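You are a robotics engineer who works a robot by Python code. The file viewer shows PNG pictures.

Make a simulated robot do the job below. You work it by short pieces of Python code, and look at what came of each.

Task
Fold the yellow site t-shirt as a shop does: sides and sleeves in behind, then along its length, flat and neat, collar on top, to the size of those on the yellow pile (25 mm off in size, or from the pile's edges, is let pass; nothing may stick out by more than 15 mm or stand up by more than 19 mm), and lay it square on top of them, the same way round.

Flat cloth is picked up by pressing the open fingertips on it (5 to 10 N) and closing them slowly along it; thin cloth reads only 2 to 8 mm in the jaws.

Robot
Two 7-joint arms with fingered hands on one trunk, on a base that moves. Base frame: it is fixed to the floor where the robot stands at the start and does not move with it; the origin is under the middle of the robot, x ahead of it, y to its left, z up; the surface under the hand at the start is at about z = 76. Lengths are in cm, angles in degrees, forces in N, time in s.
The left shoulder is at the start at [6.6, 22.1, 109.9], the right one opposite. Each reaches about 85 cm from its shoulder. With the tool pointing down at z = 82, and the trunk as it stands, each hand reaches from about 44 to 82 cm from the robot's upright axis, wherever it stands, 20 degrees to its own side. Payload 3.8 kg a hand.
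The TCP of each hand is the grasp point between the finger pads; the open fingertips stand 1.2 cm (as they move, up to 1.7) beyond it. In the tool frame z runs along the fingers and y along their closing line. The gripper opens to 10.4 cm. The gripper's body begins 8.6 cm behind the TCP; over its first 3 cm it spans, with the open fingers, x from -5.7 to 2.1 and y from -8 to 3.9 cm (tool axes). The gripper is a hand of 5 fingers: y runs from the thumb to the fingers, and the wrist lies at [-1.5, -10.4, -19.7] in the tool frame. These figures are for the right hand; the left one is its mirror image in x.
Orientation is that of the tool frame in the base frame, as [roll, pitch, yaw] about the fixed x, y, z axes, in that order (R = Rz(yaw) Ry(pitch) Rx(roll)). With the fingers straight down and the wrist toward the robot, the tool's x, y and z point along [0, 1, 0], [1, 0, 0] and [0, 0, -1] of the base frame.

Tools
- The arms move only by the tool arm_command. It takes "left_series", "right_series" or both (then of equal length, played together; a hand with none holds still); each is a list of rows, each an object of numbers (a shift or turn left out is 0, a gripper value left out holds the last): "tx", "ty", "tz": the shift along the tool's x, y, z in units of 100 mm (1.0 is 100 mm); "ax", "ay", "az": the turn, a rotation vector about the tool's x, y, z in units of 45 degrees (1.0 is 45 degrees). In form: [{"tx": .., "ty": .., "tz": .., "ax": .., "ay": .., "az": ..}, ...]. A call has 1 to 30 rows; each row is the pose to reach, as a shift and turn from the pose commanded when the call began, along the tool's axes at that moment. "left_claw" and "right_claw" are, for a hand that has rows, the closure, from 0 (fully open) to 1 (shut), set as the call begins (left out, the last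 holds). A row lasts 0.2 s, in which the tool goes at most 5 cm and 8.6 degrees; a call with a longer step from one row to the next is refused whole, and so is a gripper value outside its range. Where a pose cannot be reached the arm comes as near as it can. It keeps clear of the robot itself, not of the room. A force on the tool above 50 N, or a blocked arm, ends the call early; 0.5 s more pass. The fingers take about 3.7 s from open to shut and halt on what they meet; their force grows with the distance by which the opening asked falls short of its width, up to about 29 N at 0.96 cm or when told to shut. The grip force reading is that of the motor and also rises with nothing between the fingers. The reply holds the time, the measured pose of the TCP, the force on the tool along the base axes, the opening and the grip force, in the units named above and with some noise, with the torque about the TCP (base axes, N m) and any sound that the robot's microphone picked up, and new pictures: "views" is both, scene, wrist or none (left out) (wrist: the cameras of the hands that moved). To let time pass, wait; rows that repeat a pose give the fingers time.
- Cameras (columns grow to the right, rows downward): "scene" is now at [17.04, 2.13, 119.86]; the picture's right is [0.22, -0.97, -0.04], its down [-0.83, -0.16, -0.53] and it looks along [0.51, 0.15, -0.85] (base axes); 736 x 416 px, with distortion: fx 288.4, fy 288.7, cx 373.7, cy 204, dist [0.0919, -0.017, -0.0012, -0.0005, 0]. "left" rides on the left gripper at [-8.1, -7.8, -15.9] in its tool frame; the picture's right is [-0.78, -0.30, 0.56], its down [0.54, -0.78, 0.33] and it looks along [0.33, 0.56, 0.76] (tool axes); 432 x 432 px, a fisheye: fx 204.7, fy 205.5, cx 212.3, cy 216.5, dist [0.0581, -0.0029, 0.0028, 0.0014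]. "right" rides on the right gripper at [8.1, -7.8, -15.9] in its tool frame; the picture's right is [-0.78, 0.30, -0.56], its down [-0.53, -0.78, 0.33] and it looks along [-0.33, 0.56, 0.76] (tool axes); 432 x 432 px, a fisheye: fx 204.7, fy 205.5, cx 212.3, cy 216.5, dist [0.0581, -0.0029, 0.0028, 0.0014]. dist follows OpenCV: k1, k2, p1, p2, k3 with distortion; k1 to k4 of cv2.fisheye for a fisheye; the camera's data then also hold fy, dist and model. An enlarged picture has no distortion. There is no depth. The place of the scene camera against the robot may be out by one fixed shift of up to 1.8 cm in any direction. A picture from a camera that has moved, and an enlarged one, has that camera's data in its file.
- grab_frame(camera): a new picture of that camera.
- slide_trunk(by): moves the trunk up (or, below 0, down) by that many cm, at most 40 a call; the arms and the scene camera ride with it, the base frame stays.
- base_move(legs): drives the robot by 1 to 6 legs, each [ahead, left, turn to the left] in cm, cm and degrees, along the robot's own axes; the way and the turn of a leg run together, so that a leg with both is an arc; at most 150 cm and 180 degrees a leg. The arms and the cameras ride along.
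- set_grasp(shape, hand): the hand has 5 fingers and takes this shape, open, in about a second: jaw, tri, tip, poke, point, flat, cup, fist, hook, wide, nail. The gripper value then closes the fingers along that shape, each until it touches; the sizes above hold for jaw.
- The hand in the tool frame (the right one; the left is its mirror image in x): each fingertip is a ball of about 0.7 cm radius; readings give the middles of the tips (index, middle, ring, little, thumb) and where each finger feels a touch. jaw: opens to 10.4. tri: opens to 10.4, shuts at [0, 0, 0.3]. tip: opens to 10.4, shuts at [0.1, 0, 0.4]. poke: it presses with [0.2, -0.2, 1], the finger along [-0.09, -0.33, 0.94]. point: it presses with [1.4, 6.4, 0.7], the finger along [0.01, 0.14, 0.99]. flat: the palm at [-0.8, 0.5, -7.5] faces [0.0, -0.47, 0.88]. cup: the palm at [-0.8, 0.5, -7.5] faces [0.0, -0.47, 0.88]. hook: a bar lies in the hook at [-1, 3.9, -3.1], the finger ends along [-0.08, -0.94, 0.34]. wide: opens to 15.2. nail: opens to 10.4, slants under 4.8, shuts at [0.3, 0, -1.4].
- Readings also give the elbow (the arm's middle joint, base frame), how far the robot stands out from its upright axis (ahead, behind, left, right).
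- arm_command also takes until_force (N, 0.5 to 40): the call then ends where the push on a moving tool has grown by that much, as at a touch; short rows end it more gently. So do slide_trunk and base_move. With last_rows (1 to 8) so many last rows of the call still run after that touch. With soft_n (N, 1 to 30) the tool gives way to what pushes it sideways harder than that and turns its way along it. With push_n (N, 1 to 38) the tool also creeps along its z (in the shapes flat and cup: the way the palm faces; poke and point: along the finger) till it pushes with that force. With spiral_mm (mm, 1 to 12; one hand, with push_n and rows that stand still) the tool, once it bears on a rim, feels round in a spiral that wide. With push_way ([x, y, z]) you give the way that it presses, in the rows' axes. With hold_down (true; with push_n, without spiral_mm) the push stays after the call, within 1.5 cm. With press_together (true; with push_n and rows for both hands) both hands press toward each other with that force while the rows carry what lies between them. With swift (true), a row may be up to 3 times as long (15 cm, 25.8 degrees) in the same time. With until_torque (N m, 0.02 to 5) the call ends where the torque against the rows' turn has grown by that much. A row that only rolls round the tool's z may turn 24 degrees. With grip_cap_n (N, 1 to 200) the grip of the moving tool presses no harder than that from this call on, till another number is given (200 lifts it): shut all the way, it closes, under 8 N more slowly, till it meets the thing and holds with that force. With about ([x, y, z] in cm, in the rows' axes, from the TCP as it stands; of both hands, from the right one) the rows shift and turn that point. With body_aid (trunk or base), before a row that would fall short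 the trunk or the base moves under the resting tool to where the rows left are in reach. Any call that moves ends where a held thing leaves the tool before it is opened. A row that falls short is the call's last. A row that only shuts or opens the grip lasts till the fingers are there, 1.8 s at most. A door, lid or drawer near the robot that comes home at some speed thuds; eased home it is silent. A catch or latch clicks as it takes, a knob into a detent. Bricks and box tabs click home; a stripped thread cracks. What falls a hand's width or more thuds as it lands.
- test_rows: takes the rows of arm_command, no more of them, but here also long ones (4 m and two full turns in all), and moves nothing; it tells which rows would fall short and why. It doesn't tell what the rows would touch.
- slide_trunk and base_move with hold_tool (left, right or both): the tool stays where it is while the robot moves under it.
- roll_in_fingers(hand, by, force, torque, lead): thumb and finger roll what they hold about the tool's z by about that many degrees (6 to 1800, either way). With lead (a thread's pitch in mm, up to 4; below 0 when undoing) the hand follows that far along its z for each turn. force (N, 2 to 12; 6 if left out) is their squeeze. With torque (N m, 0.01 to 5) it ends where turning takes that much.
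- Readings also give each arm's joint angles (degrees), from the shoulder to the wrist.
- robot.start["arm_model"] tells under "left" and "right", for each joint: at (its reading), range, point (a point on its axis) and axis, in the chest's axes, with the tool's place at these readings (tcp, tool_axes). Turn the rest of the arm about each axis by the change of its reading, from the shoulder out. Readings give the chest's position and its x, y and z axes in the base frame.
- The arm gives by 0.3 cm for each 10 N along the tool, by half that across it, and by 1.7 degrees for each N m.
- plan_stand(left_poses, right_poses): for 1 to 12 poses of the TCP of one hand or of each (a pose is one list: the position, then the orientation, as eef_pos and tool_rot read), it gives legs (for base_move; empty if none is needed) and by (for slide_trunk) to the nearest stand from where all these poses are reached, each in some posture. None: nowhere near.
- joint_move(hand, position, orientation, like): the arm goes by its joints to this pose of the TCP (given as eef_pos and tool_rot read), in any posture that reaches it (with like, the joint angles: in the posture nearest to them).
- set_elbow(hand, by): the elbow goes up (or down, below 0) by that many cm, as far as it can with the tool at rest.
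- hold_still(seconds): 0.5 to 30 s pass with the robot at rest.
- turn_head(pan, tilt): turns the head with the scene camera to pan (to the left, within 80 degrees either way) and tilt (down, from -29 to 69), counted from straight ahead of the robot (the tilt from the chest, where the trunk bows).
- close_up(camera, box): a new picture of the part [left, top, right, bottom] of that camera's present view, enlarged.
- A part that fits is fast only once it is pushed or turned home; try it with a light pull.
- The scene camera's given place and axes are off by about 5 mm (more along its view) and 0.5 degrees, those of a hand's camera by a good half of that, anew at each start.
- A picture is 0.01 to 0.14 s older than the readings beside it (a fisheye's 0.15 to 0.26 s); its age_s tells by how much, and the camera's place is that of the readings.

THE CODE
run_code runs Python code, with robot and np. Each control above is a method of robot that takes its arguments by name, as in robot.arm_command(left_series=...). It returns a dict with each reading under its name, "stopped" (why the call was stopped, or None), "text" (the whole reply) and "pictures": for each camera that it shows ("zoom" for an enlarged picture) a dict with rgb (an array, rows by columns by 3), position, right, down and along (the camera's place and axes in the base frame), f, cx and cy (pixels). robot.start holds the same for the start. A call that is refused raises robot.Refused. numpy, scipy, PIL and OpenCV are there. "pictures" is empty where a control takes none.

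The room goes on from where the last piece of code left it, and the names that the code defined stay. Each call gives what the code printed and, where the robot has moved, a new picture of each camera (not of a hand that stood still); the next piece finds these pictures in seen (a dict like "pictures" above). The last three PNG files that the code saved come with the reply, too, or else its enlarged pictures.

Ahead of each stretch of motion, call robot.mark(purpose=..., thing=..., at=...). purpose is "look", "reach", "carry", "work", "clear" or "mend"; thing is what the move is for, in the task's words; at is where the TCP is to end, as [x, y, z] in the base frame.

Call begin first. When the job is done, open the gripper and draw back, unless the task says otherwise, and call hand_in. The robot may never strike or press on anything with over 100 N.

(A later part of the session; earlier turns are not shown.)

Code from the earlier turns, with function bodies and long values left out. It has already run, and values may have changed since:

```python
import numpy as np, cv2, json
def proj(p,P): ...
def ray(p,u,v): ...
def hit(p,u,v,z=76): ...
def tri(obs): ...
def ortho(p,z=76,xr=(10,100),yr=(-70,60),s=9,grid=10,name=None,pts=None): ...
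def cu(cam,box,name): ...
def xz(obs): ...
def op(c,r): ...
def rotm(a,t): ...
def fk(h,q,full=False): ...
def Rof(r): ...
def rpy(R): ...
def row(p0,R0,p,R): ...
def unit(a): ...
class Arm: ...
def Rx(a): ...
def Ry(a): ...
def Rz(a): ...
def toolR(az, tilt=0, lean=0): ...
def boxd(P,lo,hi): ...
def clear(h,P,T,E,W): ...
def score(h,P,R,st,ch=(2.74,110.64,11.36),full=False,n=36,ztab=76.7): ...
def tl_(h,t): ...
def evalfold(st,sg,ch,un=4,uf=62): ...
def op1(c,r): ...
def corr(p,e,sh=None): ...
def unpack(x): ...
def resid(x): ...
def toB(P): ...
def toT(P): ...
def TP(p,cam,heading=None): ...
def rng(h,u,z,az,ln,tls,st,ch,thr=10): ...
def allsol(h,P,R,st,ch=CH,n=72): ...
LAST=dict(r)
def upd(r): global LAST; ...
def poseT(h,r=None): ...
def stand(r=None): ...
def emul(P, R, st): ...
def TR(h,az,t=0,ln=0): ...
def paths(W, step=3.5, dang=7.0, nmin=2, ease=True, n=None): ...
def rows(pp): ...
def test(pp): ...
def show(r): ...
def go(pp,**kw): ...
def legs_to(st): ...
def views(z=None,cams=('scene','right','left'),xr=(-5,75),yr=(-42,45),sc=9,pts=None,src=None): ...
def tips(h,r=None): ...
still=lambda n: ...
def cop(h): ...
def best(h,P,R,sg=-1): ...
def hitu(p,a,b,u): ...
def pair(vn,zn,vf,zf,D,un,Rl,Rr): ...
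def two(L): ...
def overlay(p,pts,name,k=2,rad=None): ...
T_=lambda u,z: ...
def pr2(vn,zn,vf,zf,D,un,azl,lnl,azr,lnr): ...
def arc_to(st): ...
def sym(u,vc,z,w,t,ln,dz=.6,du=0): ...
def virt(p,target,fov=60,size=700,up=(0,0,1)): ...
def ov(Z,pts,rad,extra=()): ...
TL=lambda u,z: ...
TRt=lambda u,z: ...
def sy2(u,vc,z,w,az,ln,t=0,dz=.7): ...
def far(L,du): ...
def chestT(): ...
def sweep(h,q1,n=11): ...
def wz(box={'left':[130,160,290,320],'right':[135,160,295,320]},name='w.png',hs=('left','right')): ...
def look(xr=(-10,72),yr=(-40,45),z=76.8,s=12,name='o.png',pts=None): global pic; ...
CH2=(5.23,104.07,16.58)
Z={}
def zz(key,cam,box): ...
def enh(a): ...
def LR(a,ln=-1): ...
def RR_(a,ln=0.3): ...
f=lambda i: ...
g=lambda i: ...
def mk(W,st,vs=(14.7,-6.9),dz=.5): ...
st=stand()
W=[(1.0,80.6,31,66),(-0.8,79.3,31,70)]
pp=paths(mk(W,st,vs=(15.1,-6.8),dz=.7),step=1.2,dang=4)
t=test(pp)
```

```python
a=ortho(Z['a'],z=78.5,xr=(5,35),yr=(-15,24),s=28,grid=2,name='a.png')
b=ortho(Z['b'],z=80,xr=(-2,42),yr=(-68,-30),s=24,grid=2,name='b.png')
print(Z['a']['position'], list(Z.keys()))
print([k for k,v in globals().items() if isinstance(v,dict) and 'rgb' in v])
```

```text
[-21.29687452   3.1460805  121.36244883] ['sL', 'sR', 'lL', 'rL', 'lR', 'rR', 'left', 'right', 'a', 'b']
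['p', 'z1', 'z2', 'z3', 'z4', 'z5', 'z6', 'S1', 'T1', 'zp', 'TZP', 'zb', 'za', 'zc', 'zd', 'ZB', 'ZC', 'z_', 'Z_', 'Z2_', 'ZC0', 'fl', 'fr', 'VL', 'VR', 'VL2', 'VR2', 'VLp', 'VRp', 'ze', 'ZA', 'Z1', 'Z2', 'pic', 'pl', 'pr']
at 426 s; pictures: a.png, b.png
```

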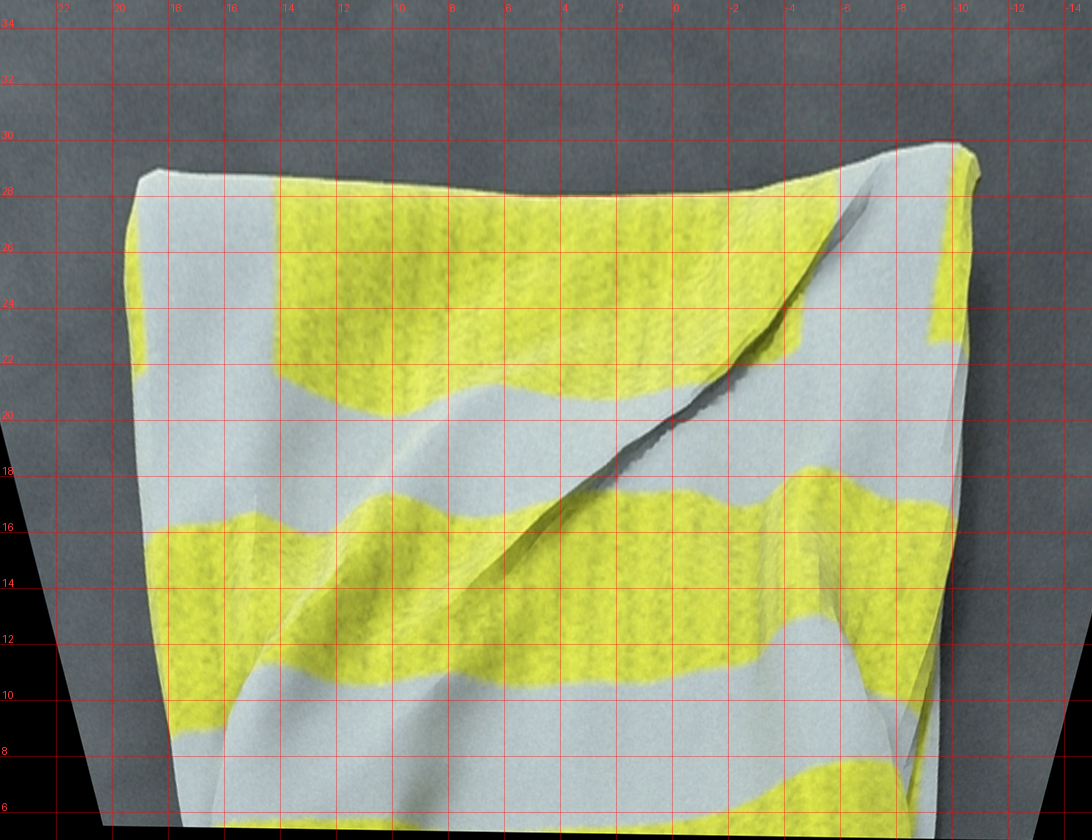

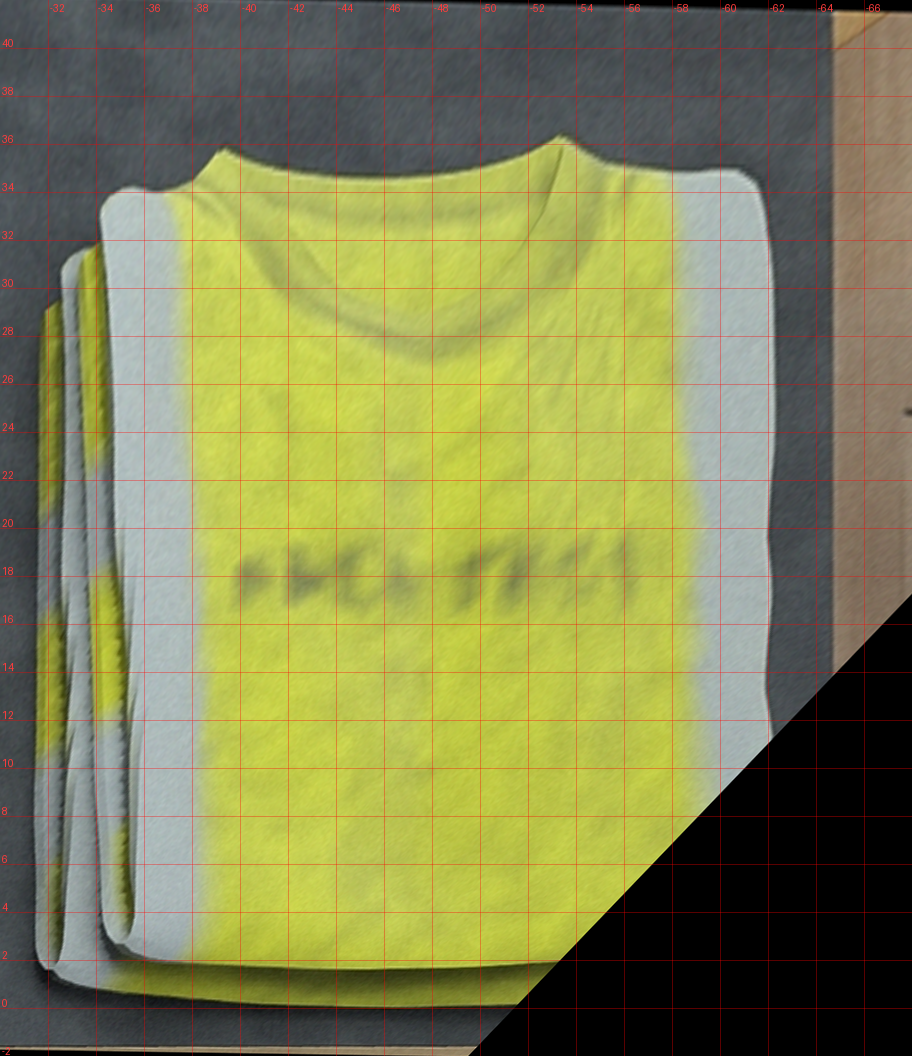

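```python
st=(-20.4,4.2,0.)
for ch in [(2.74,110.64,11.36),CH2]:
  for u,z,az,ln in [(59.5,78.5,20,5),(59.5,78.5,10,5),(59.5,78.5,0,5),(59.5,78.5,10,10),(59.5,78.5,15,15),(60.5,78.5,10,-6),(60.5,78.5,0,-6),(62,78.5,0,-6),(30,77.8,0,0),(30,77.8,20,0)]:
    print(ch[1],u,az,ln,'L %.0f R %.0f'%(score('left',[u,15,z],LR(-az,ln),st,ch=ch),score('right',[u,-6.8,z],RR_(az,ln),st,ch=ch)))
```

```text
110.64 59.5 20 5 L -50 R -50
110.64 59.5 10 5 L -50 R -50
110.64 59.5 0 5 L -50 R -50
110.64 59.5 10 10 L 5 R 6
110.64 59.5 15 15 L 17 R 17
110.64 60.5 10 -6 L -50 R -50
110.64 60.5 0 -6 L -50 R -50
110.64 62 0 -6 L -50 R -50
110.64 30 0 0 L 25 R 25
110.64 30 20 0 L 26 R 26
104.07 59.5 20 5 L 22 R 22
104.07 59.5 10 5 L 26 R 27
104.07 59.5 0 5 L 27 R 28
104.07 59.5 10 10 L 35 R 35
104.07 59.5 15 15 L 40 R 41
104.07 60.5 10 -6 L -50 R -50
104.07 60.5 0 -6 L -50 R -50
104.07 62 0 -6 L -50 R -50
104.07 30 0 0 L 16 R 16
104.07 30 20 0 L 17 R 17
at 426 s; pictures: none, as the robot has not moved
```

```python
for ch in [(2.74,110.64,11.36),CH2]:
  for st in [(-21.3,4,0),(-21.5,6,8),(-21.8,8,14),(-22,10,20),(-22,2,14),(-22,14,14)]:
    o=[]
    for h,P,R in [('left',[59.5,15,78.5],LR(-15,25)),('left',[59.5,15,78.5],LR(-15,40)),('right',[59.5,-6.8,78.5],RR_(15,3)),('right',[62.3,-6.8,77.6],RR_(10,-6)),('right',[60.6,-6.8,77.6],RR_(10,-10)),('right',[62.3,-6.8,77.6],RR_(10,0)),('right',[30,12,77.8],RR_(0,0)),('right',[30,-3,77.8],RR_(0,0))]:
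        o.append('%4.0f'%score(h,P,R,st,ch=ch))
    print(ch[1],st,' '.join(o))
print({k:LAST[k] for k in LAST if 'stands' in k or 'reach' in k or 'out' in k})
print(LAST['text'])
```

```text
110.64 (-21.3, 4, 0)   24   30  -50  -50  -50  -50   34   30
110.64 (-21.5, 6, 8)  -50  -50    6  -50  -50  -50   36   22
110.64 (-21.8, 8, 14)  -50  -50   26  -50  -50  -50   31   16
110.64 (-22, 10, 20)  -50  -50   36  -50  -50   10   23   12
110.64 (-22, 2, 14)  -50  -50   21  -50  -50  -50   34   21
110.64 (-22, 14, 14)  -50  -50   22  -50  -50  -50   24   15
104.07 (-21.3, 4, 0)   46   47   11  -50  -50  -50   34   21
104.07 (-21.5, 6, 8)   27   36   34  -50  -50    2   30   13
104.07 (-21.8, 8, 14)  -50   16   44   -0    7   25   22    7
104.07 (-22, 10, 20)  -50  -50   51   22   25   35   14    3
104.07 (-22, 2, 14)  -50   20   41  -50  -50   20   31   12
104.07 (-22, 14, 14)  -50  -50   41  -50  -50   22   15    6
{"left joints allow a turn about the tool's z of": [190.0, -60.0], "right joints allow a turn about the tool's z of": [60.0, -180.0], 'stands out': [43.0, 38.0, 45.0, 44.0]}
time_s: 425.6
left_eef_pos: [29.74, 28.11, 79.23]
left_tool_rot: [110.2, -0.2, 51.2]
left_wrist_force: [1.2, -0.3, -0.4]
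left_wrist_torque: [-0.05, -0.09, -0.07]
left_finger_gap: 0.0
left_grasp_force: 9.4
left_shape: jaw
left_fingertips: [[-0.6, 0.4, 0.37], [1.18, 0.24, 0.52], [2.7, 0.1, -0.02], [4.22, 0.2, -1.24], [0.07, -1.03, 0.36]]
left_joint angles: [-23.3, 32.6, -15.5, 117.5, 11.2, 32.6, 5.2]
left_elbow: [-12.01, 60.59, 87.79]
right_eef_pos: [26.89, 6.37, 80.04]
right_tool_rot: [110.4, 0.1, 113.7]
right_wrist_force: [0.0, -0.2, 0.3]
right_wrist_torque: [-0.06, 0.04, 0.03]
right_finger_gap: 0.0
right_grasp_force: 10.2
right_shape: jaw
right_fingertips: [[0.71, 0.7, 0.55], [-1.15, 0.35, 0.6], [-2.7, -0.01, -0.01], [-4.28, 0.2, -1.11], [0.05, -0.73, 0.5]]
right_joint angles: [-24.0, 30.7, -12.9, 118.9, 4.2, 30.8, 12.6]
right_elbow: [-22.9, -12.3, 87.6]
left joints allow a turn about the tool's z of: [190.0, -60.0]
right joints allow a turn about the tool's z of: [60.0, -180.0]
trunk travel left (down, up): [-18.3, 27.3]
robot x, y, heading: [-11.83, 23.22, -8.4]
stands out: [43.0, 38.0, 45.0, 44.0]
chest position: [-9.41, 22.64, 110.78]
chest axes: [[0.9709, -0.1388, -0.1949], [0.1416, 0.9899, 0.0], [0.193, -0.0276, 0.9808]]
head pan, tilt: [0.0, 30.1]
at 426 s; pictures: none, as the robot has not moved
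```

```python
for st in [stand(),(-36,4.4,0),(-32,4.3,0)]:
  for u,z,az,ln in [(44,94,15,55),(46,92,15,55),(48,90,15,55),(48,90,22,45),(50,88,22,45),(34,78.8,31,40),(26,78.8,31,40),(26,78.8,28,40),(15,100,25,50),(-.8,79.3,33,70)]:
    print(np.round(st,0),u,z,az,ln,'L %.0f R %.0f'%(score('left',[u,14 if z>80 else 11,z],LR(-az,ln),st),score('right',[u,-6 if z>80 else -3,z],RR_(az,ln),st)))
```

```text
[-41.   5.  -1.] 44 94 15 55 L 31 R 28
[-41.   5.  -1.] 46 92 15 55 L 12 R 5
[-41.   5.  -1.] 48 90 15 55 L -50 R -50
[-41.   5.  -1.] 48 90 22 45 L -50 R -50
[-41.   5.  -1.] 50 88 22 45 L -50 R -50
[-41.   5.  -1.] 34 78.8 31 40 L 45 R 43
[-41.   5.  -1.] 26 78.8 31 40 L 56 R 54
[-41.   5.  -1.] 26 78.8 28 40 L 55 R 55
[-41.   5.  -1.] 15 100 25 50 L 12 R 13
[-41.   5.  -1.] -0.8 79.3 33 70 L 26 R 27
[-36.   4.   0.] 44 94 15 55 L 54 R 54
[-36.   4.   0.] 46 92 15 55 L 44 R 44
[-36.   4.   0.] 48 90 15 55 L 32 R 32
[-36.   4.   0.] 48 90 22 45 L 28 R 28
[-36.   4.   0.] 50 88 22 45 L 3 R 4
[-36.   4.   0.] 34 78.8 31 40 L 54 R 54
[-36.   4.   0.] 26 78.8 31 40 L 45 R 45
[-36.   4.   0.] 26 78.8 28 40 L 44 R 43
[-36.   4.   0.] 15 100 25 50 L 2 R 2
[-36.   4.   0.] -0.8 79.3 33 70 L 22 R 22
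[-32.   4.   0.] 44 94 15 55 L 61 R 61
[-32.   4.   0.] 46 92 15 55 L 57 R 57
[-32.   4.   0.] 48 90 15 55 L 50 R 50
[-32.   4.   0.] 48 90 22 45 L 48 R 48
[-32.   4.   0.] 50 88 22 45 L 36 R 36
[-32.   4.   0.] 34 78.8 31 40 L 54 R 54
[-32.   4.   0.] 26 78.8 31 40 L 36 R 36
[-32.   4.   0.] 26 78.8 28 40 L 35 R 35
[-32.   4.   0.] 15 100 25 50 L -50 R -50
[-32.   4.   0.] -0.8 79.3 33 70 L 3 R 3
at 426 s; pictures: none, as the robot has not moved
```

```python
st=stand()
def mk2(W,c=4.2,dz=.6):
    return {'left':[(np.array([u,c+s_/2,z]),LR(-az,ln)) for u,z,s_,az,ln in W],'right':[(np.array([u,c-s_/2,z+dz]),RR_(az,ln)) for u,z,s_,az,ln in W]}
Wout=[(2.4,86,21.7,30,70),(9,95.5,21.6,28,66),(19,102,21.6,25,60),(30,103.5,21.6,22,55),(39,98.8,21.6,19,53),(45,92.3,21.6,16,54)]
pp=paths(mk2(Wout),step=2.8,dang=6); t=test(pp); print(len(pp['left']),t)
for u,z,s_,az,ln in Wout: print(u,z,best('left',[u,15,z],LR(-az,ln)),'|',best('left',[u,15,z],LR(-az,ln),1))
```

```text
24 every row is in reach
2.4 86 [ -24.   -1.    2.  128.  117.  -34. -112.] E[-49.  27.  84.] mg 16 cl 2.3 | [-24.  -1.   2. 128. -63.  34.  68.] E[-49.  27.  84.] mg 16 cl 2.3
9 95.5 [-55. 119.  29. 135. -60. -66. 139.] E[-19.  51. 114.] mg 9 cl 14.6 | [-55. 119.  29. 135. 120.  66. -41.] E[-19.  51. 114.] mg 9 cl 14.6
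19 102 [ 22.  -0.  -1. 124.  35. -43. -25.] E[-26.  26.  82.] mg 20 cl 3.1 | [-46. 124.  41. 124. 143.  48. -43.] E[-18.  50. 118.] mg 20 cl 19.4
30 103.5 [ 48.  22. -20. 100.  25. -33.  10.] E[-16.  37.  90.] mg 44 cl 11.9 | [  43.   -1.   -1.  100. -151.   43.  158.] E[-16.  26.  87.] mg 13 cl 5.7
39 98.8 [ 79.  33. -66.  72.  -7. -16.  74.] E[-10.  40. 101.] mg 56 cl 15.3 | [  55.   -2.   -1.   72. -147.   30.  150.] E[-12.  25.  91.] mg 17 cl 7.3
45 92.3 [ 67.   0. -11.  39.  80. -10. -71.] E[-9. 26. 96.] mg 23 cl 9.1 | [  67.    0.  -11.   39. -100.    9.  109.] E[-9. 26. 96.] mg 23 cl 9.1
at 426 s; pictures: scene
```

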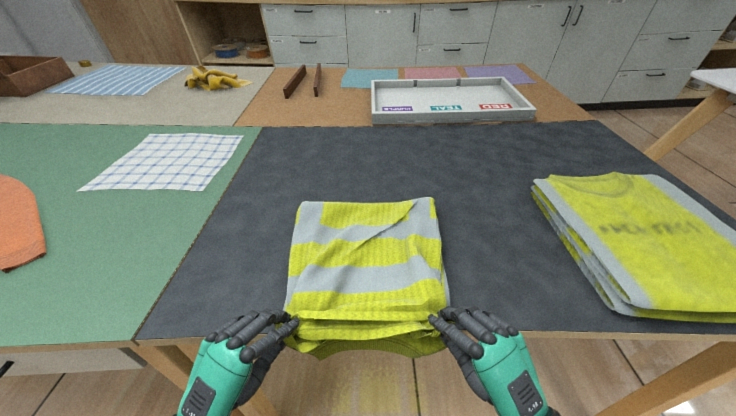

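```python
robot.mark(purpose='mend',thing='yellow site t-shirt',at=toB([45,4.2,92.3]).tolist())
r=go(pp)
zz('a','scene',[260,150,480,274]); ortho(Z['a'],z=77.2,xr=(12,52),yr=(-16,24),s=26,grid=2,name='a.png')
look(xr=(-12,55),yr=(-22,28),z=77.0,s=16)
```

```text
t 431.1 stopped: None stand [-41.4   4.8  -0.8] chest 110.79
  left [45.   14.97 92.4 ] z-axis [ 0.78 -0.23 -0.58] F [ 0.7 -0.  -0.7] gap 0.0 grip 10.0 q [ 74.  10. -45.  36.  40.   3.   4.]
  right [45.02 -6.78 92.97] z-axis [ 0.78  0.22 -0.58] F [-0.1 -0.3  0.3] gap 0.0 grip 10.2 q [ 76.  10. -48.  34.  34.   4.  12.]
   left joints allow a turn about the tool's z of : [0.0, 0.0]
   right joints allow a turn about the tool's z of : [0.0, 0.0]
at 432 s; pictures: scene, right, left, a.png, o.png
```

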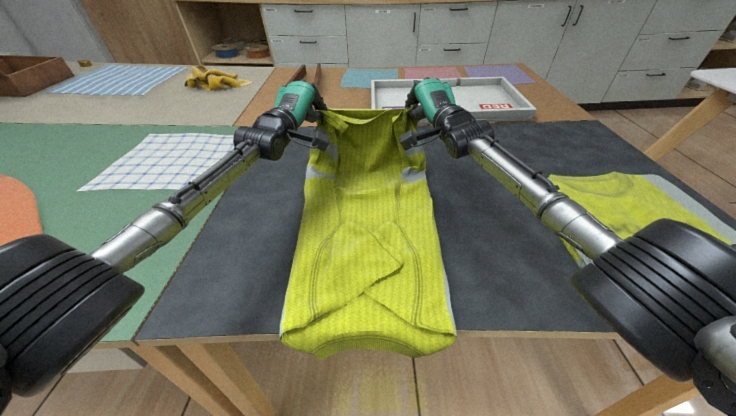

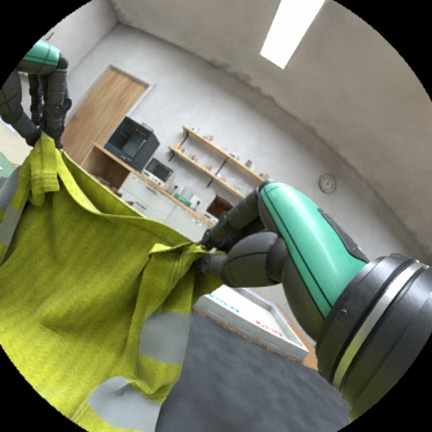

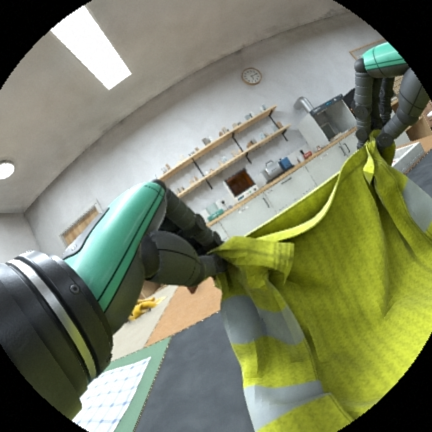

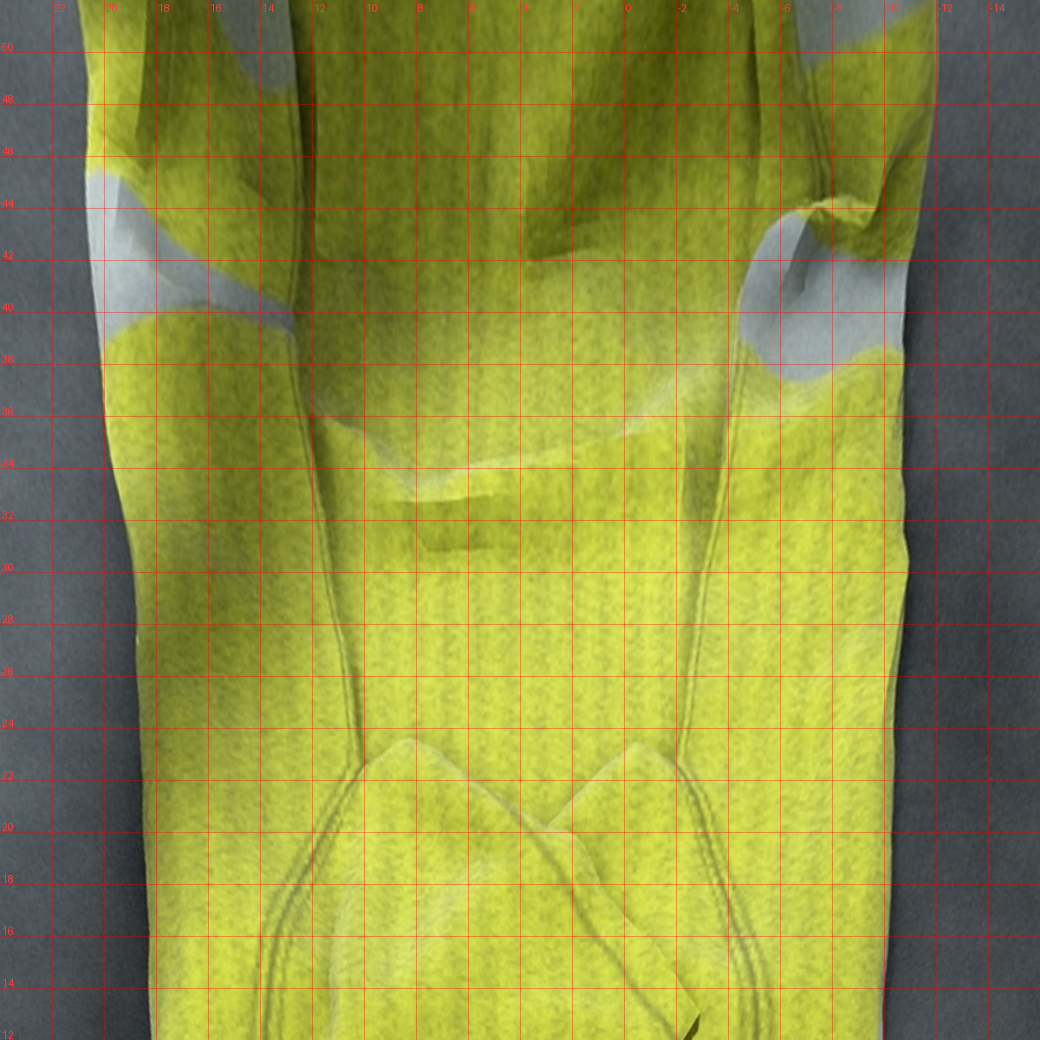

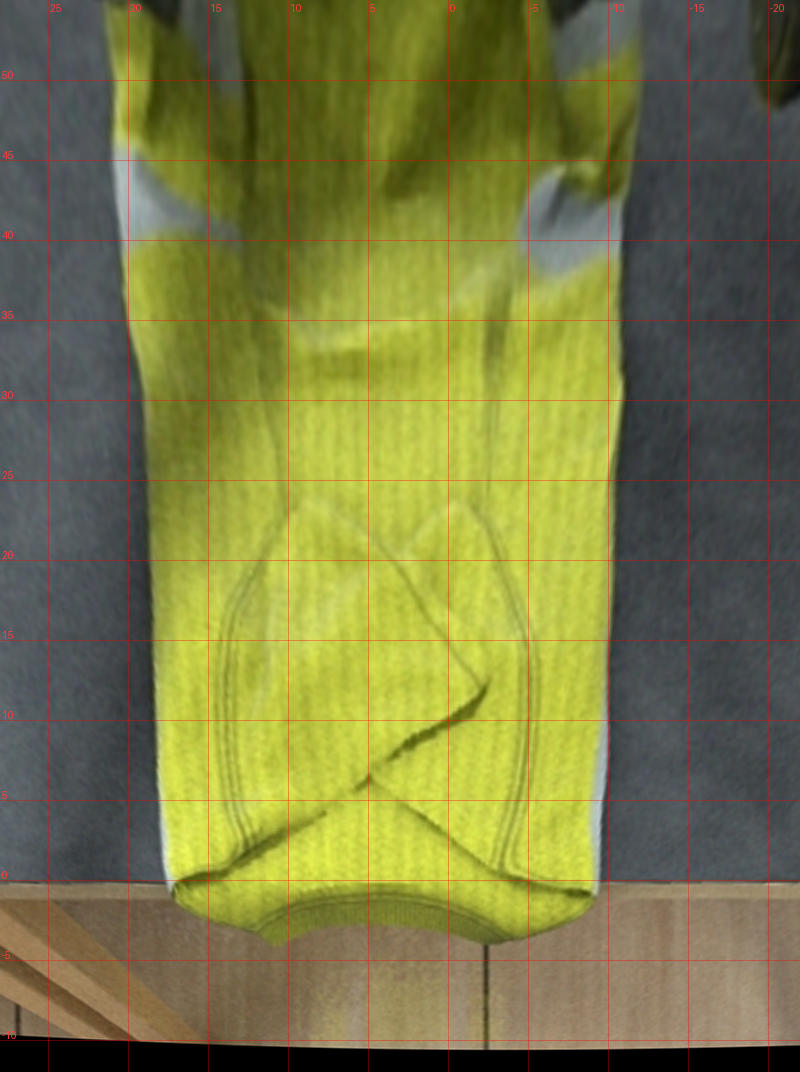

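```python
W=[(40.5,88.7,21.2,21,48),(37,84,20.3,27,43),(35,80.0,19.4,30,41)]
pp=paths(mk2(W,c=4.1),step=2.0,dang=5); t=test(pp); print(len(pp['left']),t); assert 'every row' in t
robot.mark(purpose='mend',thing='yellow site t-shirt',at=toB([35,4.1,78.5]).tolist())
r=go(pp)
print(tips('left').round(1),tips('right').round(1))
zz('a','scene',[260,130,480,254]); ortho(Z['a'],z=77.2,xr=(16,56),yr=(-16,24),s=26,grid=2,name='a.png')
wz(box={'left':[140,180,320,360],'right':[110,180,290,360]})
```

```text
11 every row is in reach
t 434.6 stopped: None stand [-41.4   4.7  -0.8] chest 110.79
  left [35.04 13.93 80.08] z-axis [ 0.57 -0.33 -0.75] F [ 0.8  0.4 -0.1] gap 0.0 grip 10.3 q [ 73.  30. -80.  59.  61.   4.  10.]
  right [34.92 -5.68 80.62] z-axis [ 0.56  0.32 -0.76] F [ 0.1 -0.7  0.4] gap 0.0 grip 10.2 q [ 75.  30. -81.  59.  52.   3.  20.]
   left joints allow a turn about the tool's z of : [0.0, 0.0]
   right joints allow a turn about the tool's z of : [0.0, 0.0]
[[35.2 13.1 80.1]
 [36.1 14.7 79.8]
 [36.4 16.2 80.2]
 [36.6 17.9 81.1]
 [34.6 14.3 79.1]] [[35.3 -4.6 80.7]
 [35.9 -6.4 80.3]
 [36.3 -8.  80.6]
 [36.6 -9.7 81.6]
 [34.7 -5.8 79.8]]
at 435 s; pictures: scene, right, left, a.png, w.png
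```

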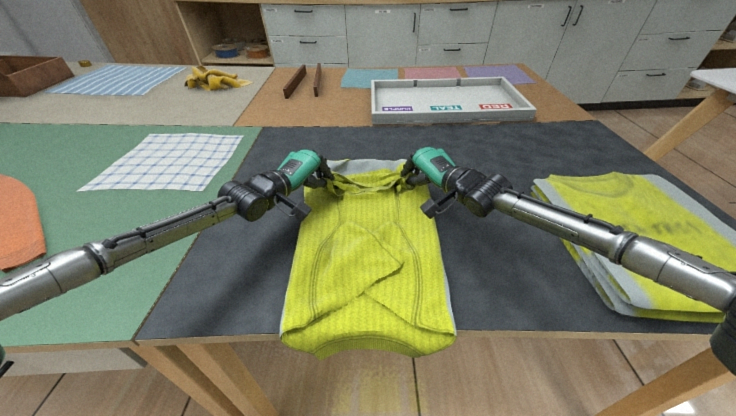

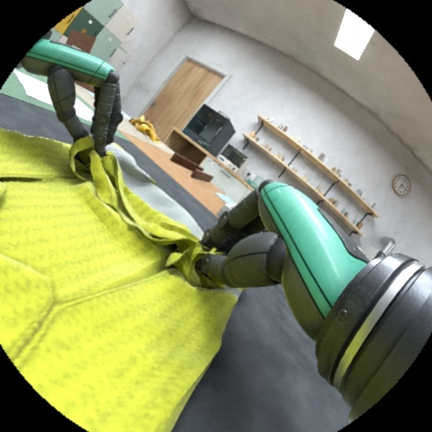

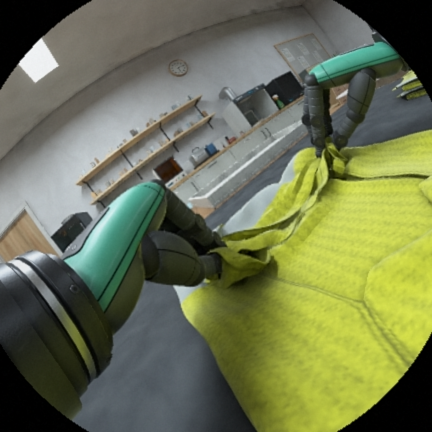

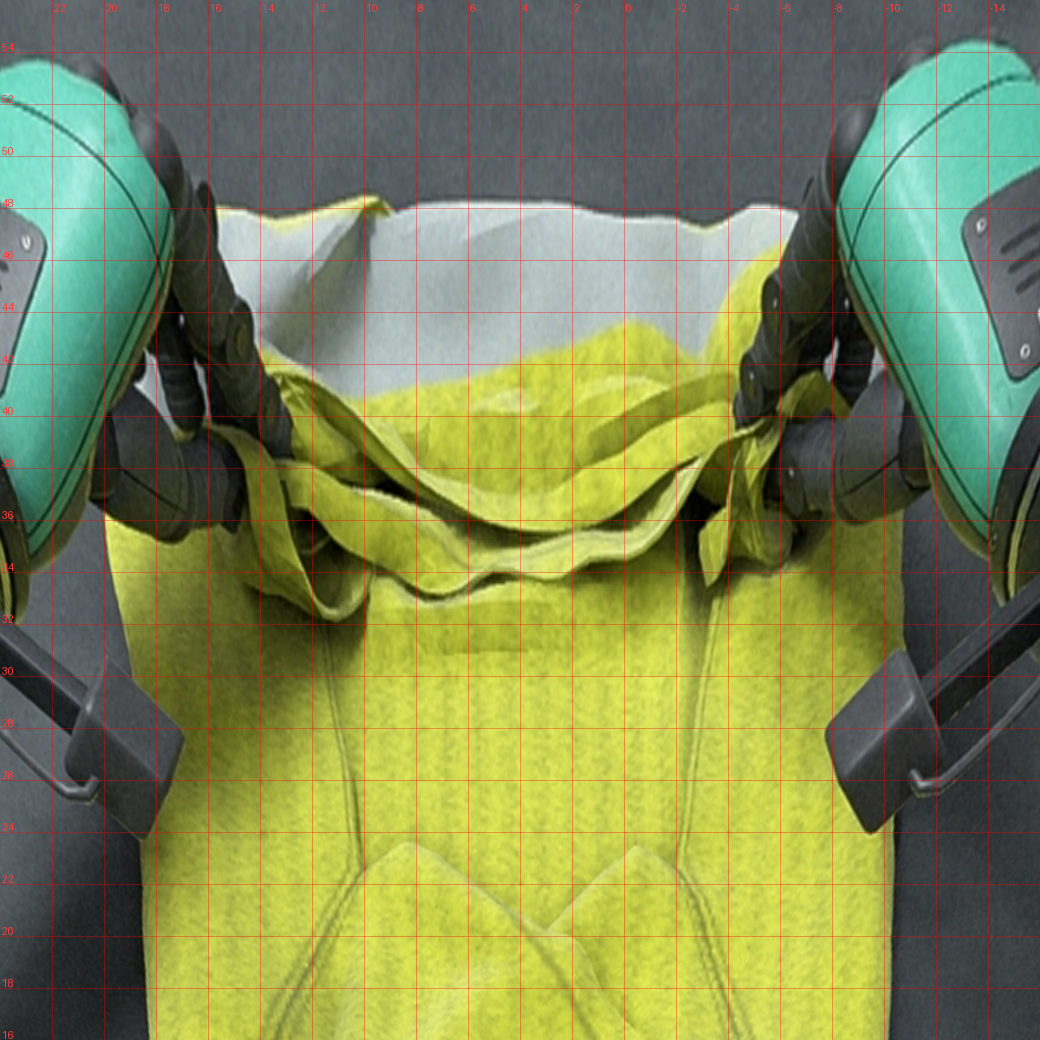

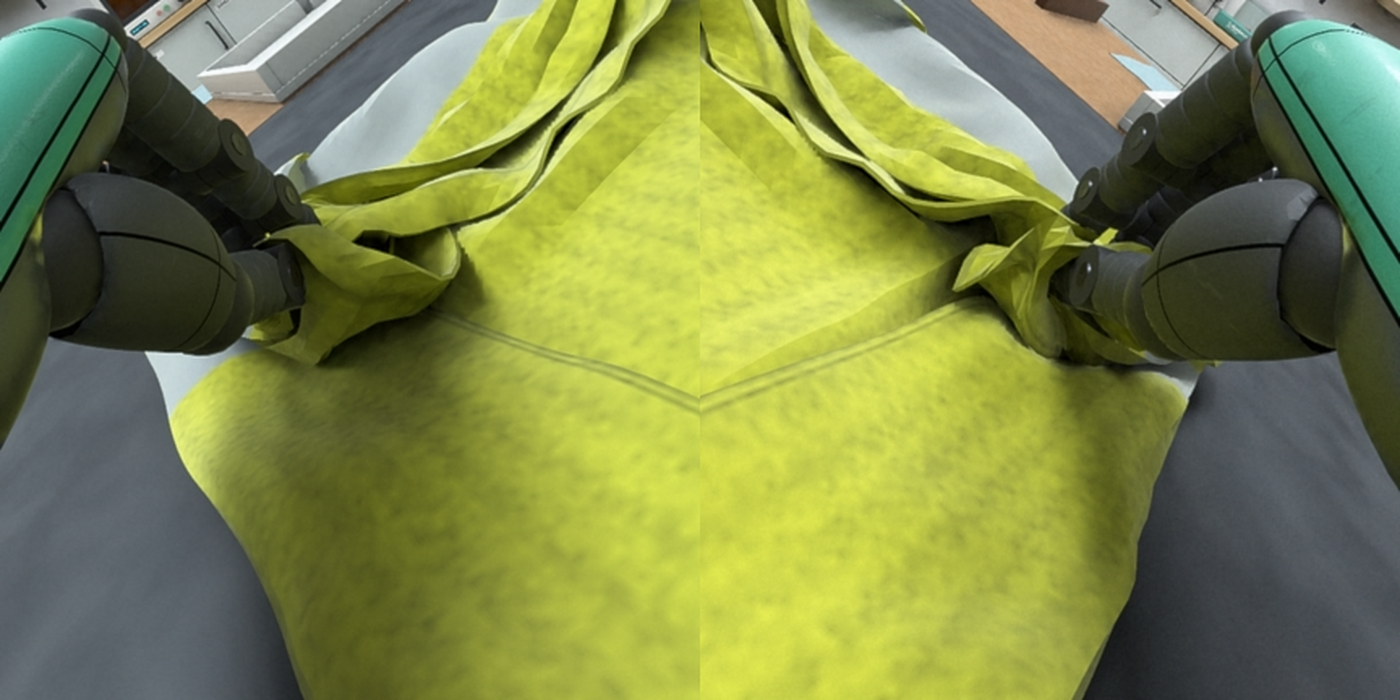

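```python
W=[(33.8,78.3,19.2,30,45)]
pp=paths(mk2(W,c=4.1,dz=.6),step=.8,dang=3); assert 'every row' in test(pp)
r=go(pp,until_force=4)
print(tips('left').round(1)[4],tips('right').round(1)[4])
wz(box={'left':[140,180,320,360],'right':[110,180,290,360]})
```

```text
t 436.2 stopped: None stand [-41.4   4.7  -0.8] chest 110.79
  left [33.84 13.61 78.51] z-axis [ 0.61 -0.35 -0.71] F [1.3 0.6 2.6] gap 0.0 grip 10.2 q [ 65.  30. -71.  60.  59.   7.   4.]
  right [33.82 -5.47 79.02] z-axis [ 0.62  0.36 -0.7 ] F [ 0.7 -0.8  2.3] gap 0.0 grip 9.5 q [ 66.  29. -72.  59.  50.   8.  14.]
   left joints allow a turn about the tool's z of : [50.0, 0.0]
   right joints allow a turn about the tool's z of : [0.0, -50.0]
[33.5 13.9 77.5] [33.7 -5.5 78.1]
at 437 s; pictures: scene, right, left, w.png
```

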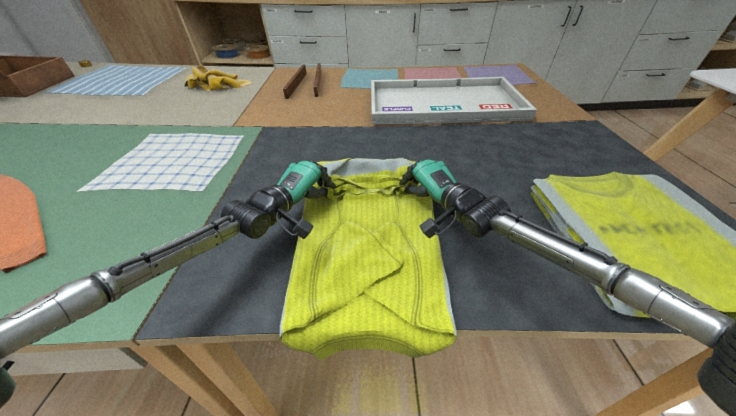

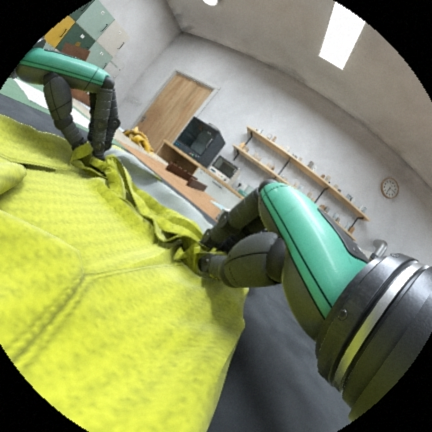

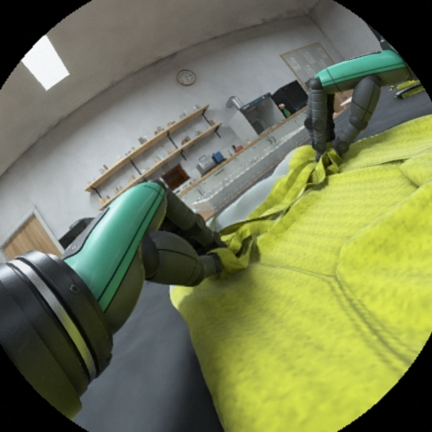

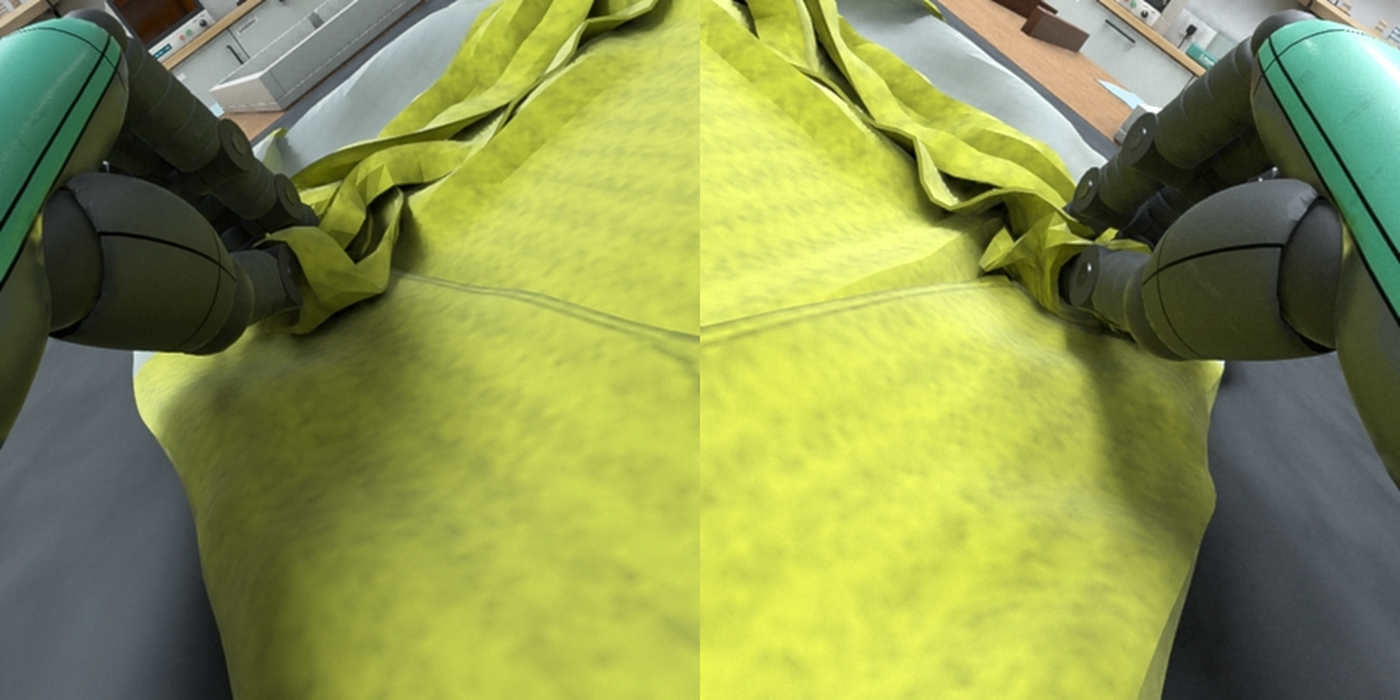

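```python
PL,RL_=poseT('left'); PR,RR0=poseT('right')
pp=paths({'left':[(PL+[0,-2.4,0],RL_)],'right':[(PR+[0,2.4,0],RR0)]},step=.35); assert 'every row' in test(pp)
dn=(RL_.T@[0,0,-1]); dn[0]=0
r=go(pp,push_n=2.5,push_way=[float(x) for x in dn])
zz('a','scene',[260,130,480,254]); ortho(Z['a'],z=77.2,xr=(16,56),yr=(-16,24),s=26,grid=2,name='a.png')
wz(box={'left':[140,180,320,360],'right':[110,180,290,360]})
```

```text
t 438.6 stopped: None stand [-41.4   4.8  -0.8] chest 110.79
  left [33.82 11.35 78.41] z-axis [ 0.61 -0.34 -0.71] F [0.7 2.1 2.1] gap 0.0 grip 10.4 q [ 62.  26. -64.  60.  58.   4.  -2.]
  right [33.81 -3.1  78.85] z-axis [ 0.62  0.36 -0.7 ] F [-0.3 -1.1  1.7] gap 0.0 grip 9.8 q [ 64.  26. -67.  59.  49.   6.  10.]
   left joints allow a turn about the tool's z of : [0.0, 0.0]
   right joints allow a turn about the tool's z of : [0.0, -50.0]
at 439 s; pictures: scene, right, left, a.png, w.png
```

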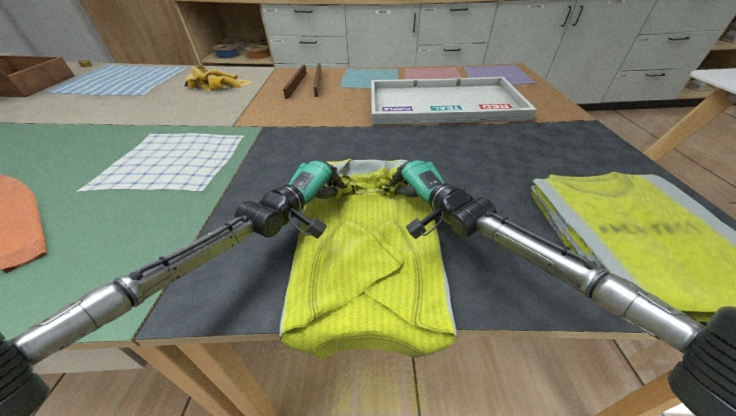

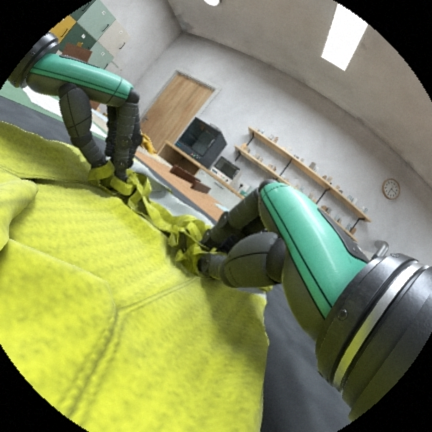

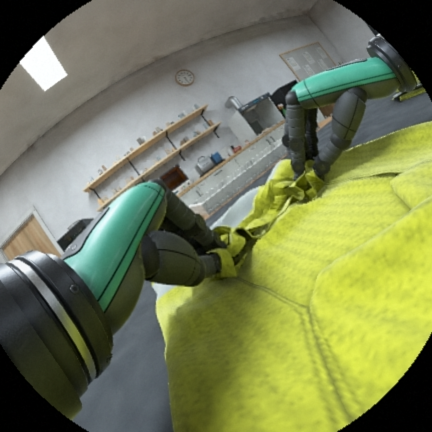

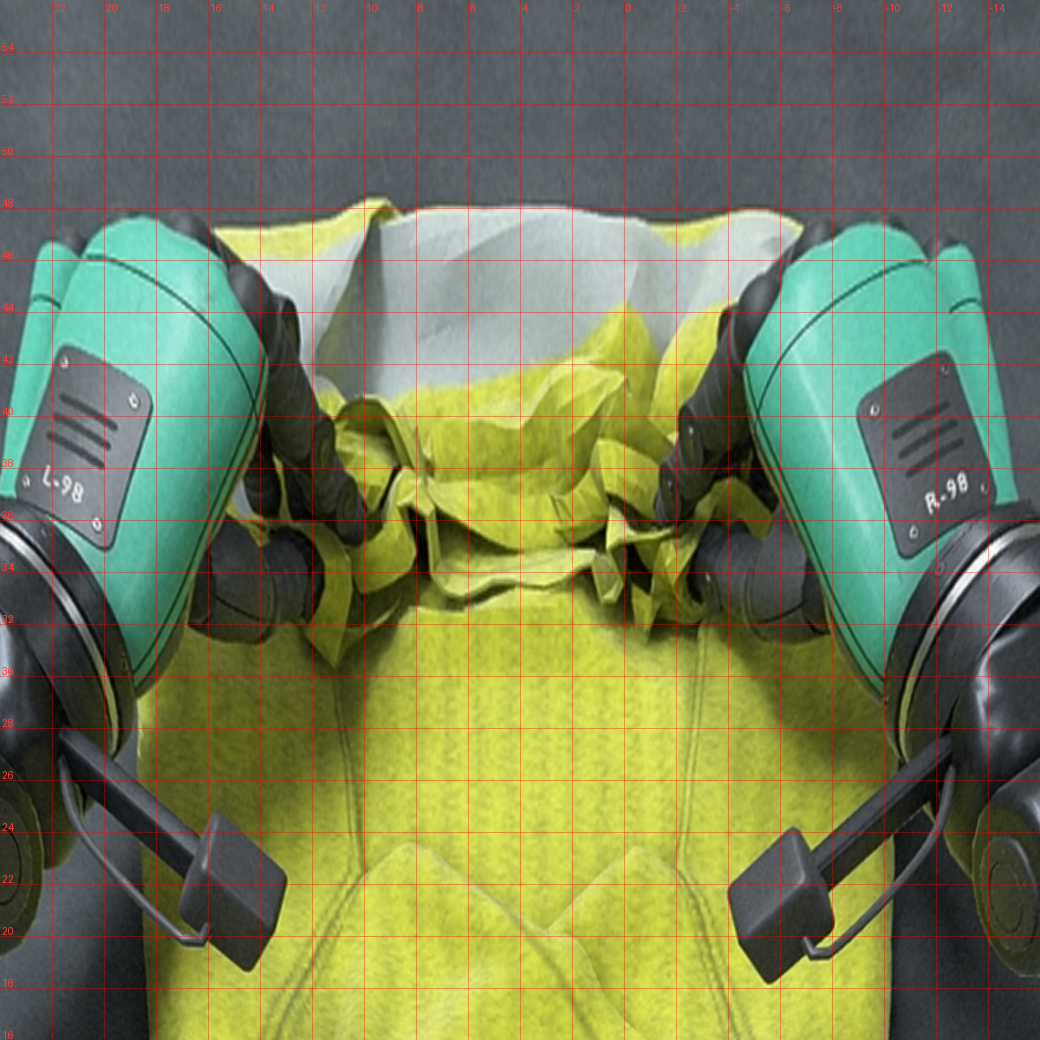

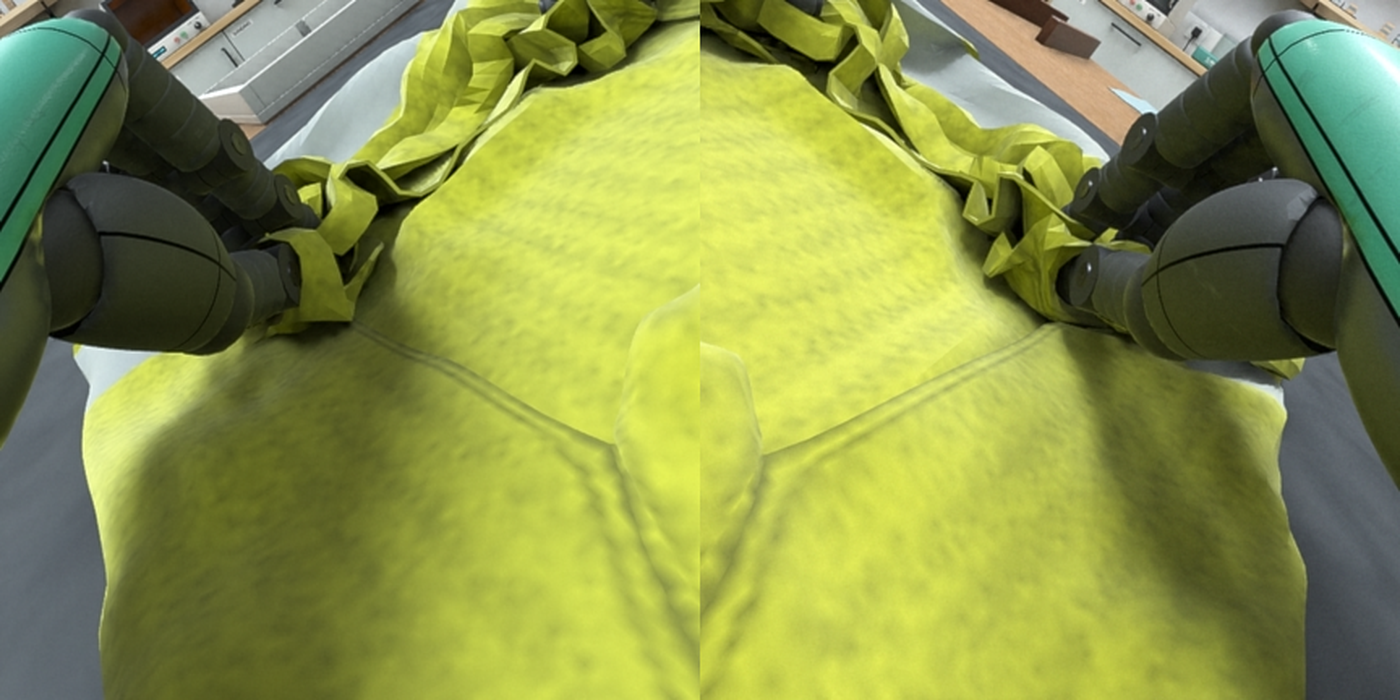

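```python
W=[(34.6,81.5,15.5,29,46),(37,85.8,19.5,25,48),(40.8,88.8,21.7,21,50)]
pp=paths(mk2(W,c=4.1),step=1.8,dang=5); t=test(pp); print(len(pp['left']),t); assert 'every row' in t
robot.mark(purpose='mend',thing='yellow site t-shirt',at=toB([50,4.1,88.8]).tolist())
r=go(pp)
r=upd(robot.base_move(legs=arc_to((-32.2,4.6,-0.6)))); show(r)
zz('a','scene',[250,140,490,275]); ortho(Z['a'],z=77.2,xr=(16,56),yr=(-16,24),s=26,grid=2,name='a.png')
wz(box={'left':[140,180,320,360],'right':[110,180,290,360]})
```

```text
10 every row is in reach
t 441.2 stopped: None stand [-41.4   4.7  -0.8] chest 110.78
  left [40.78 14.77 88.63] z-axis [ 0.72 -0.28 -0.64] F [ 0.5 -0.2 -0.8] gap 0.0 grip 9.9 q [ 65.  19. -46.  53.  51.  -4.  -6.]
  right [40.85 -6.67 89.37] z-axis [ 0.71  0.27 -0.64] F [-0.2  0.1  0.1] gap 0.0 grip 10.1 q [ 69.  20. -51.  52.  45.  -2.   6.]
   left joints allow a turn about the tool's z of : [0.0, 0.0]
   right joints allow a turn about the tool's z of : [0.0, 0.0]
t 443.5 stopped: None stand [-32.5   4.3  -0.2] chest 110.79
  left [49.97 15.01 88.52] z-axis [ 0.71 -0.28 -0.64] F [ 0.4  0.3 -1. ] gap 0.0 grip 9.9 q [ 65.  19. -45.  53.  51.  -4.  -6.]
  right [50.13 -6.48 89.22] z-axis [ 0.71  0.27 -0.65] F [-0.1 -0.3  0. ] gap 0.0 grip 10.4 q [ 69.  20. -51.  52.  44.  -3.   6.]
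at 444 s; pictures: scene, right, left, a.png, w.png
```

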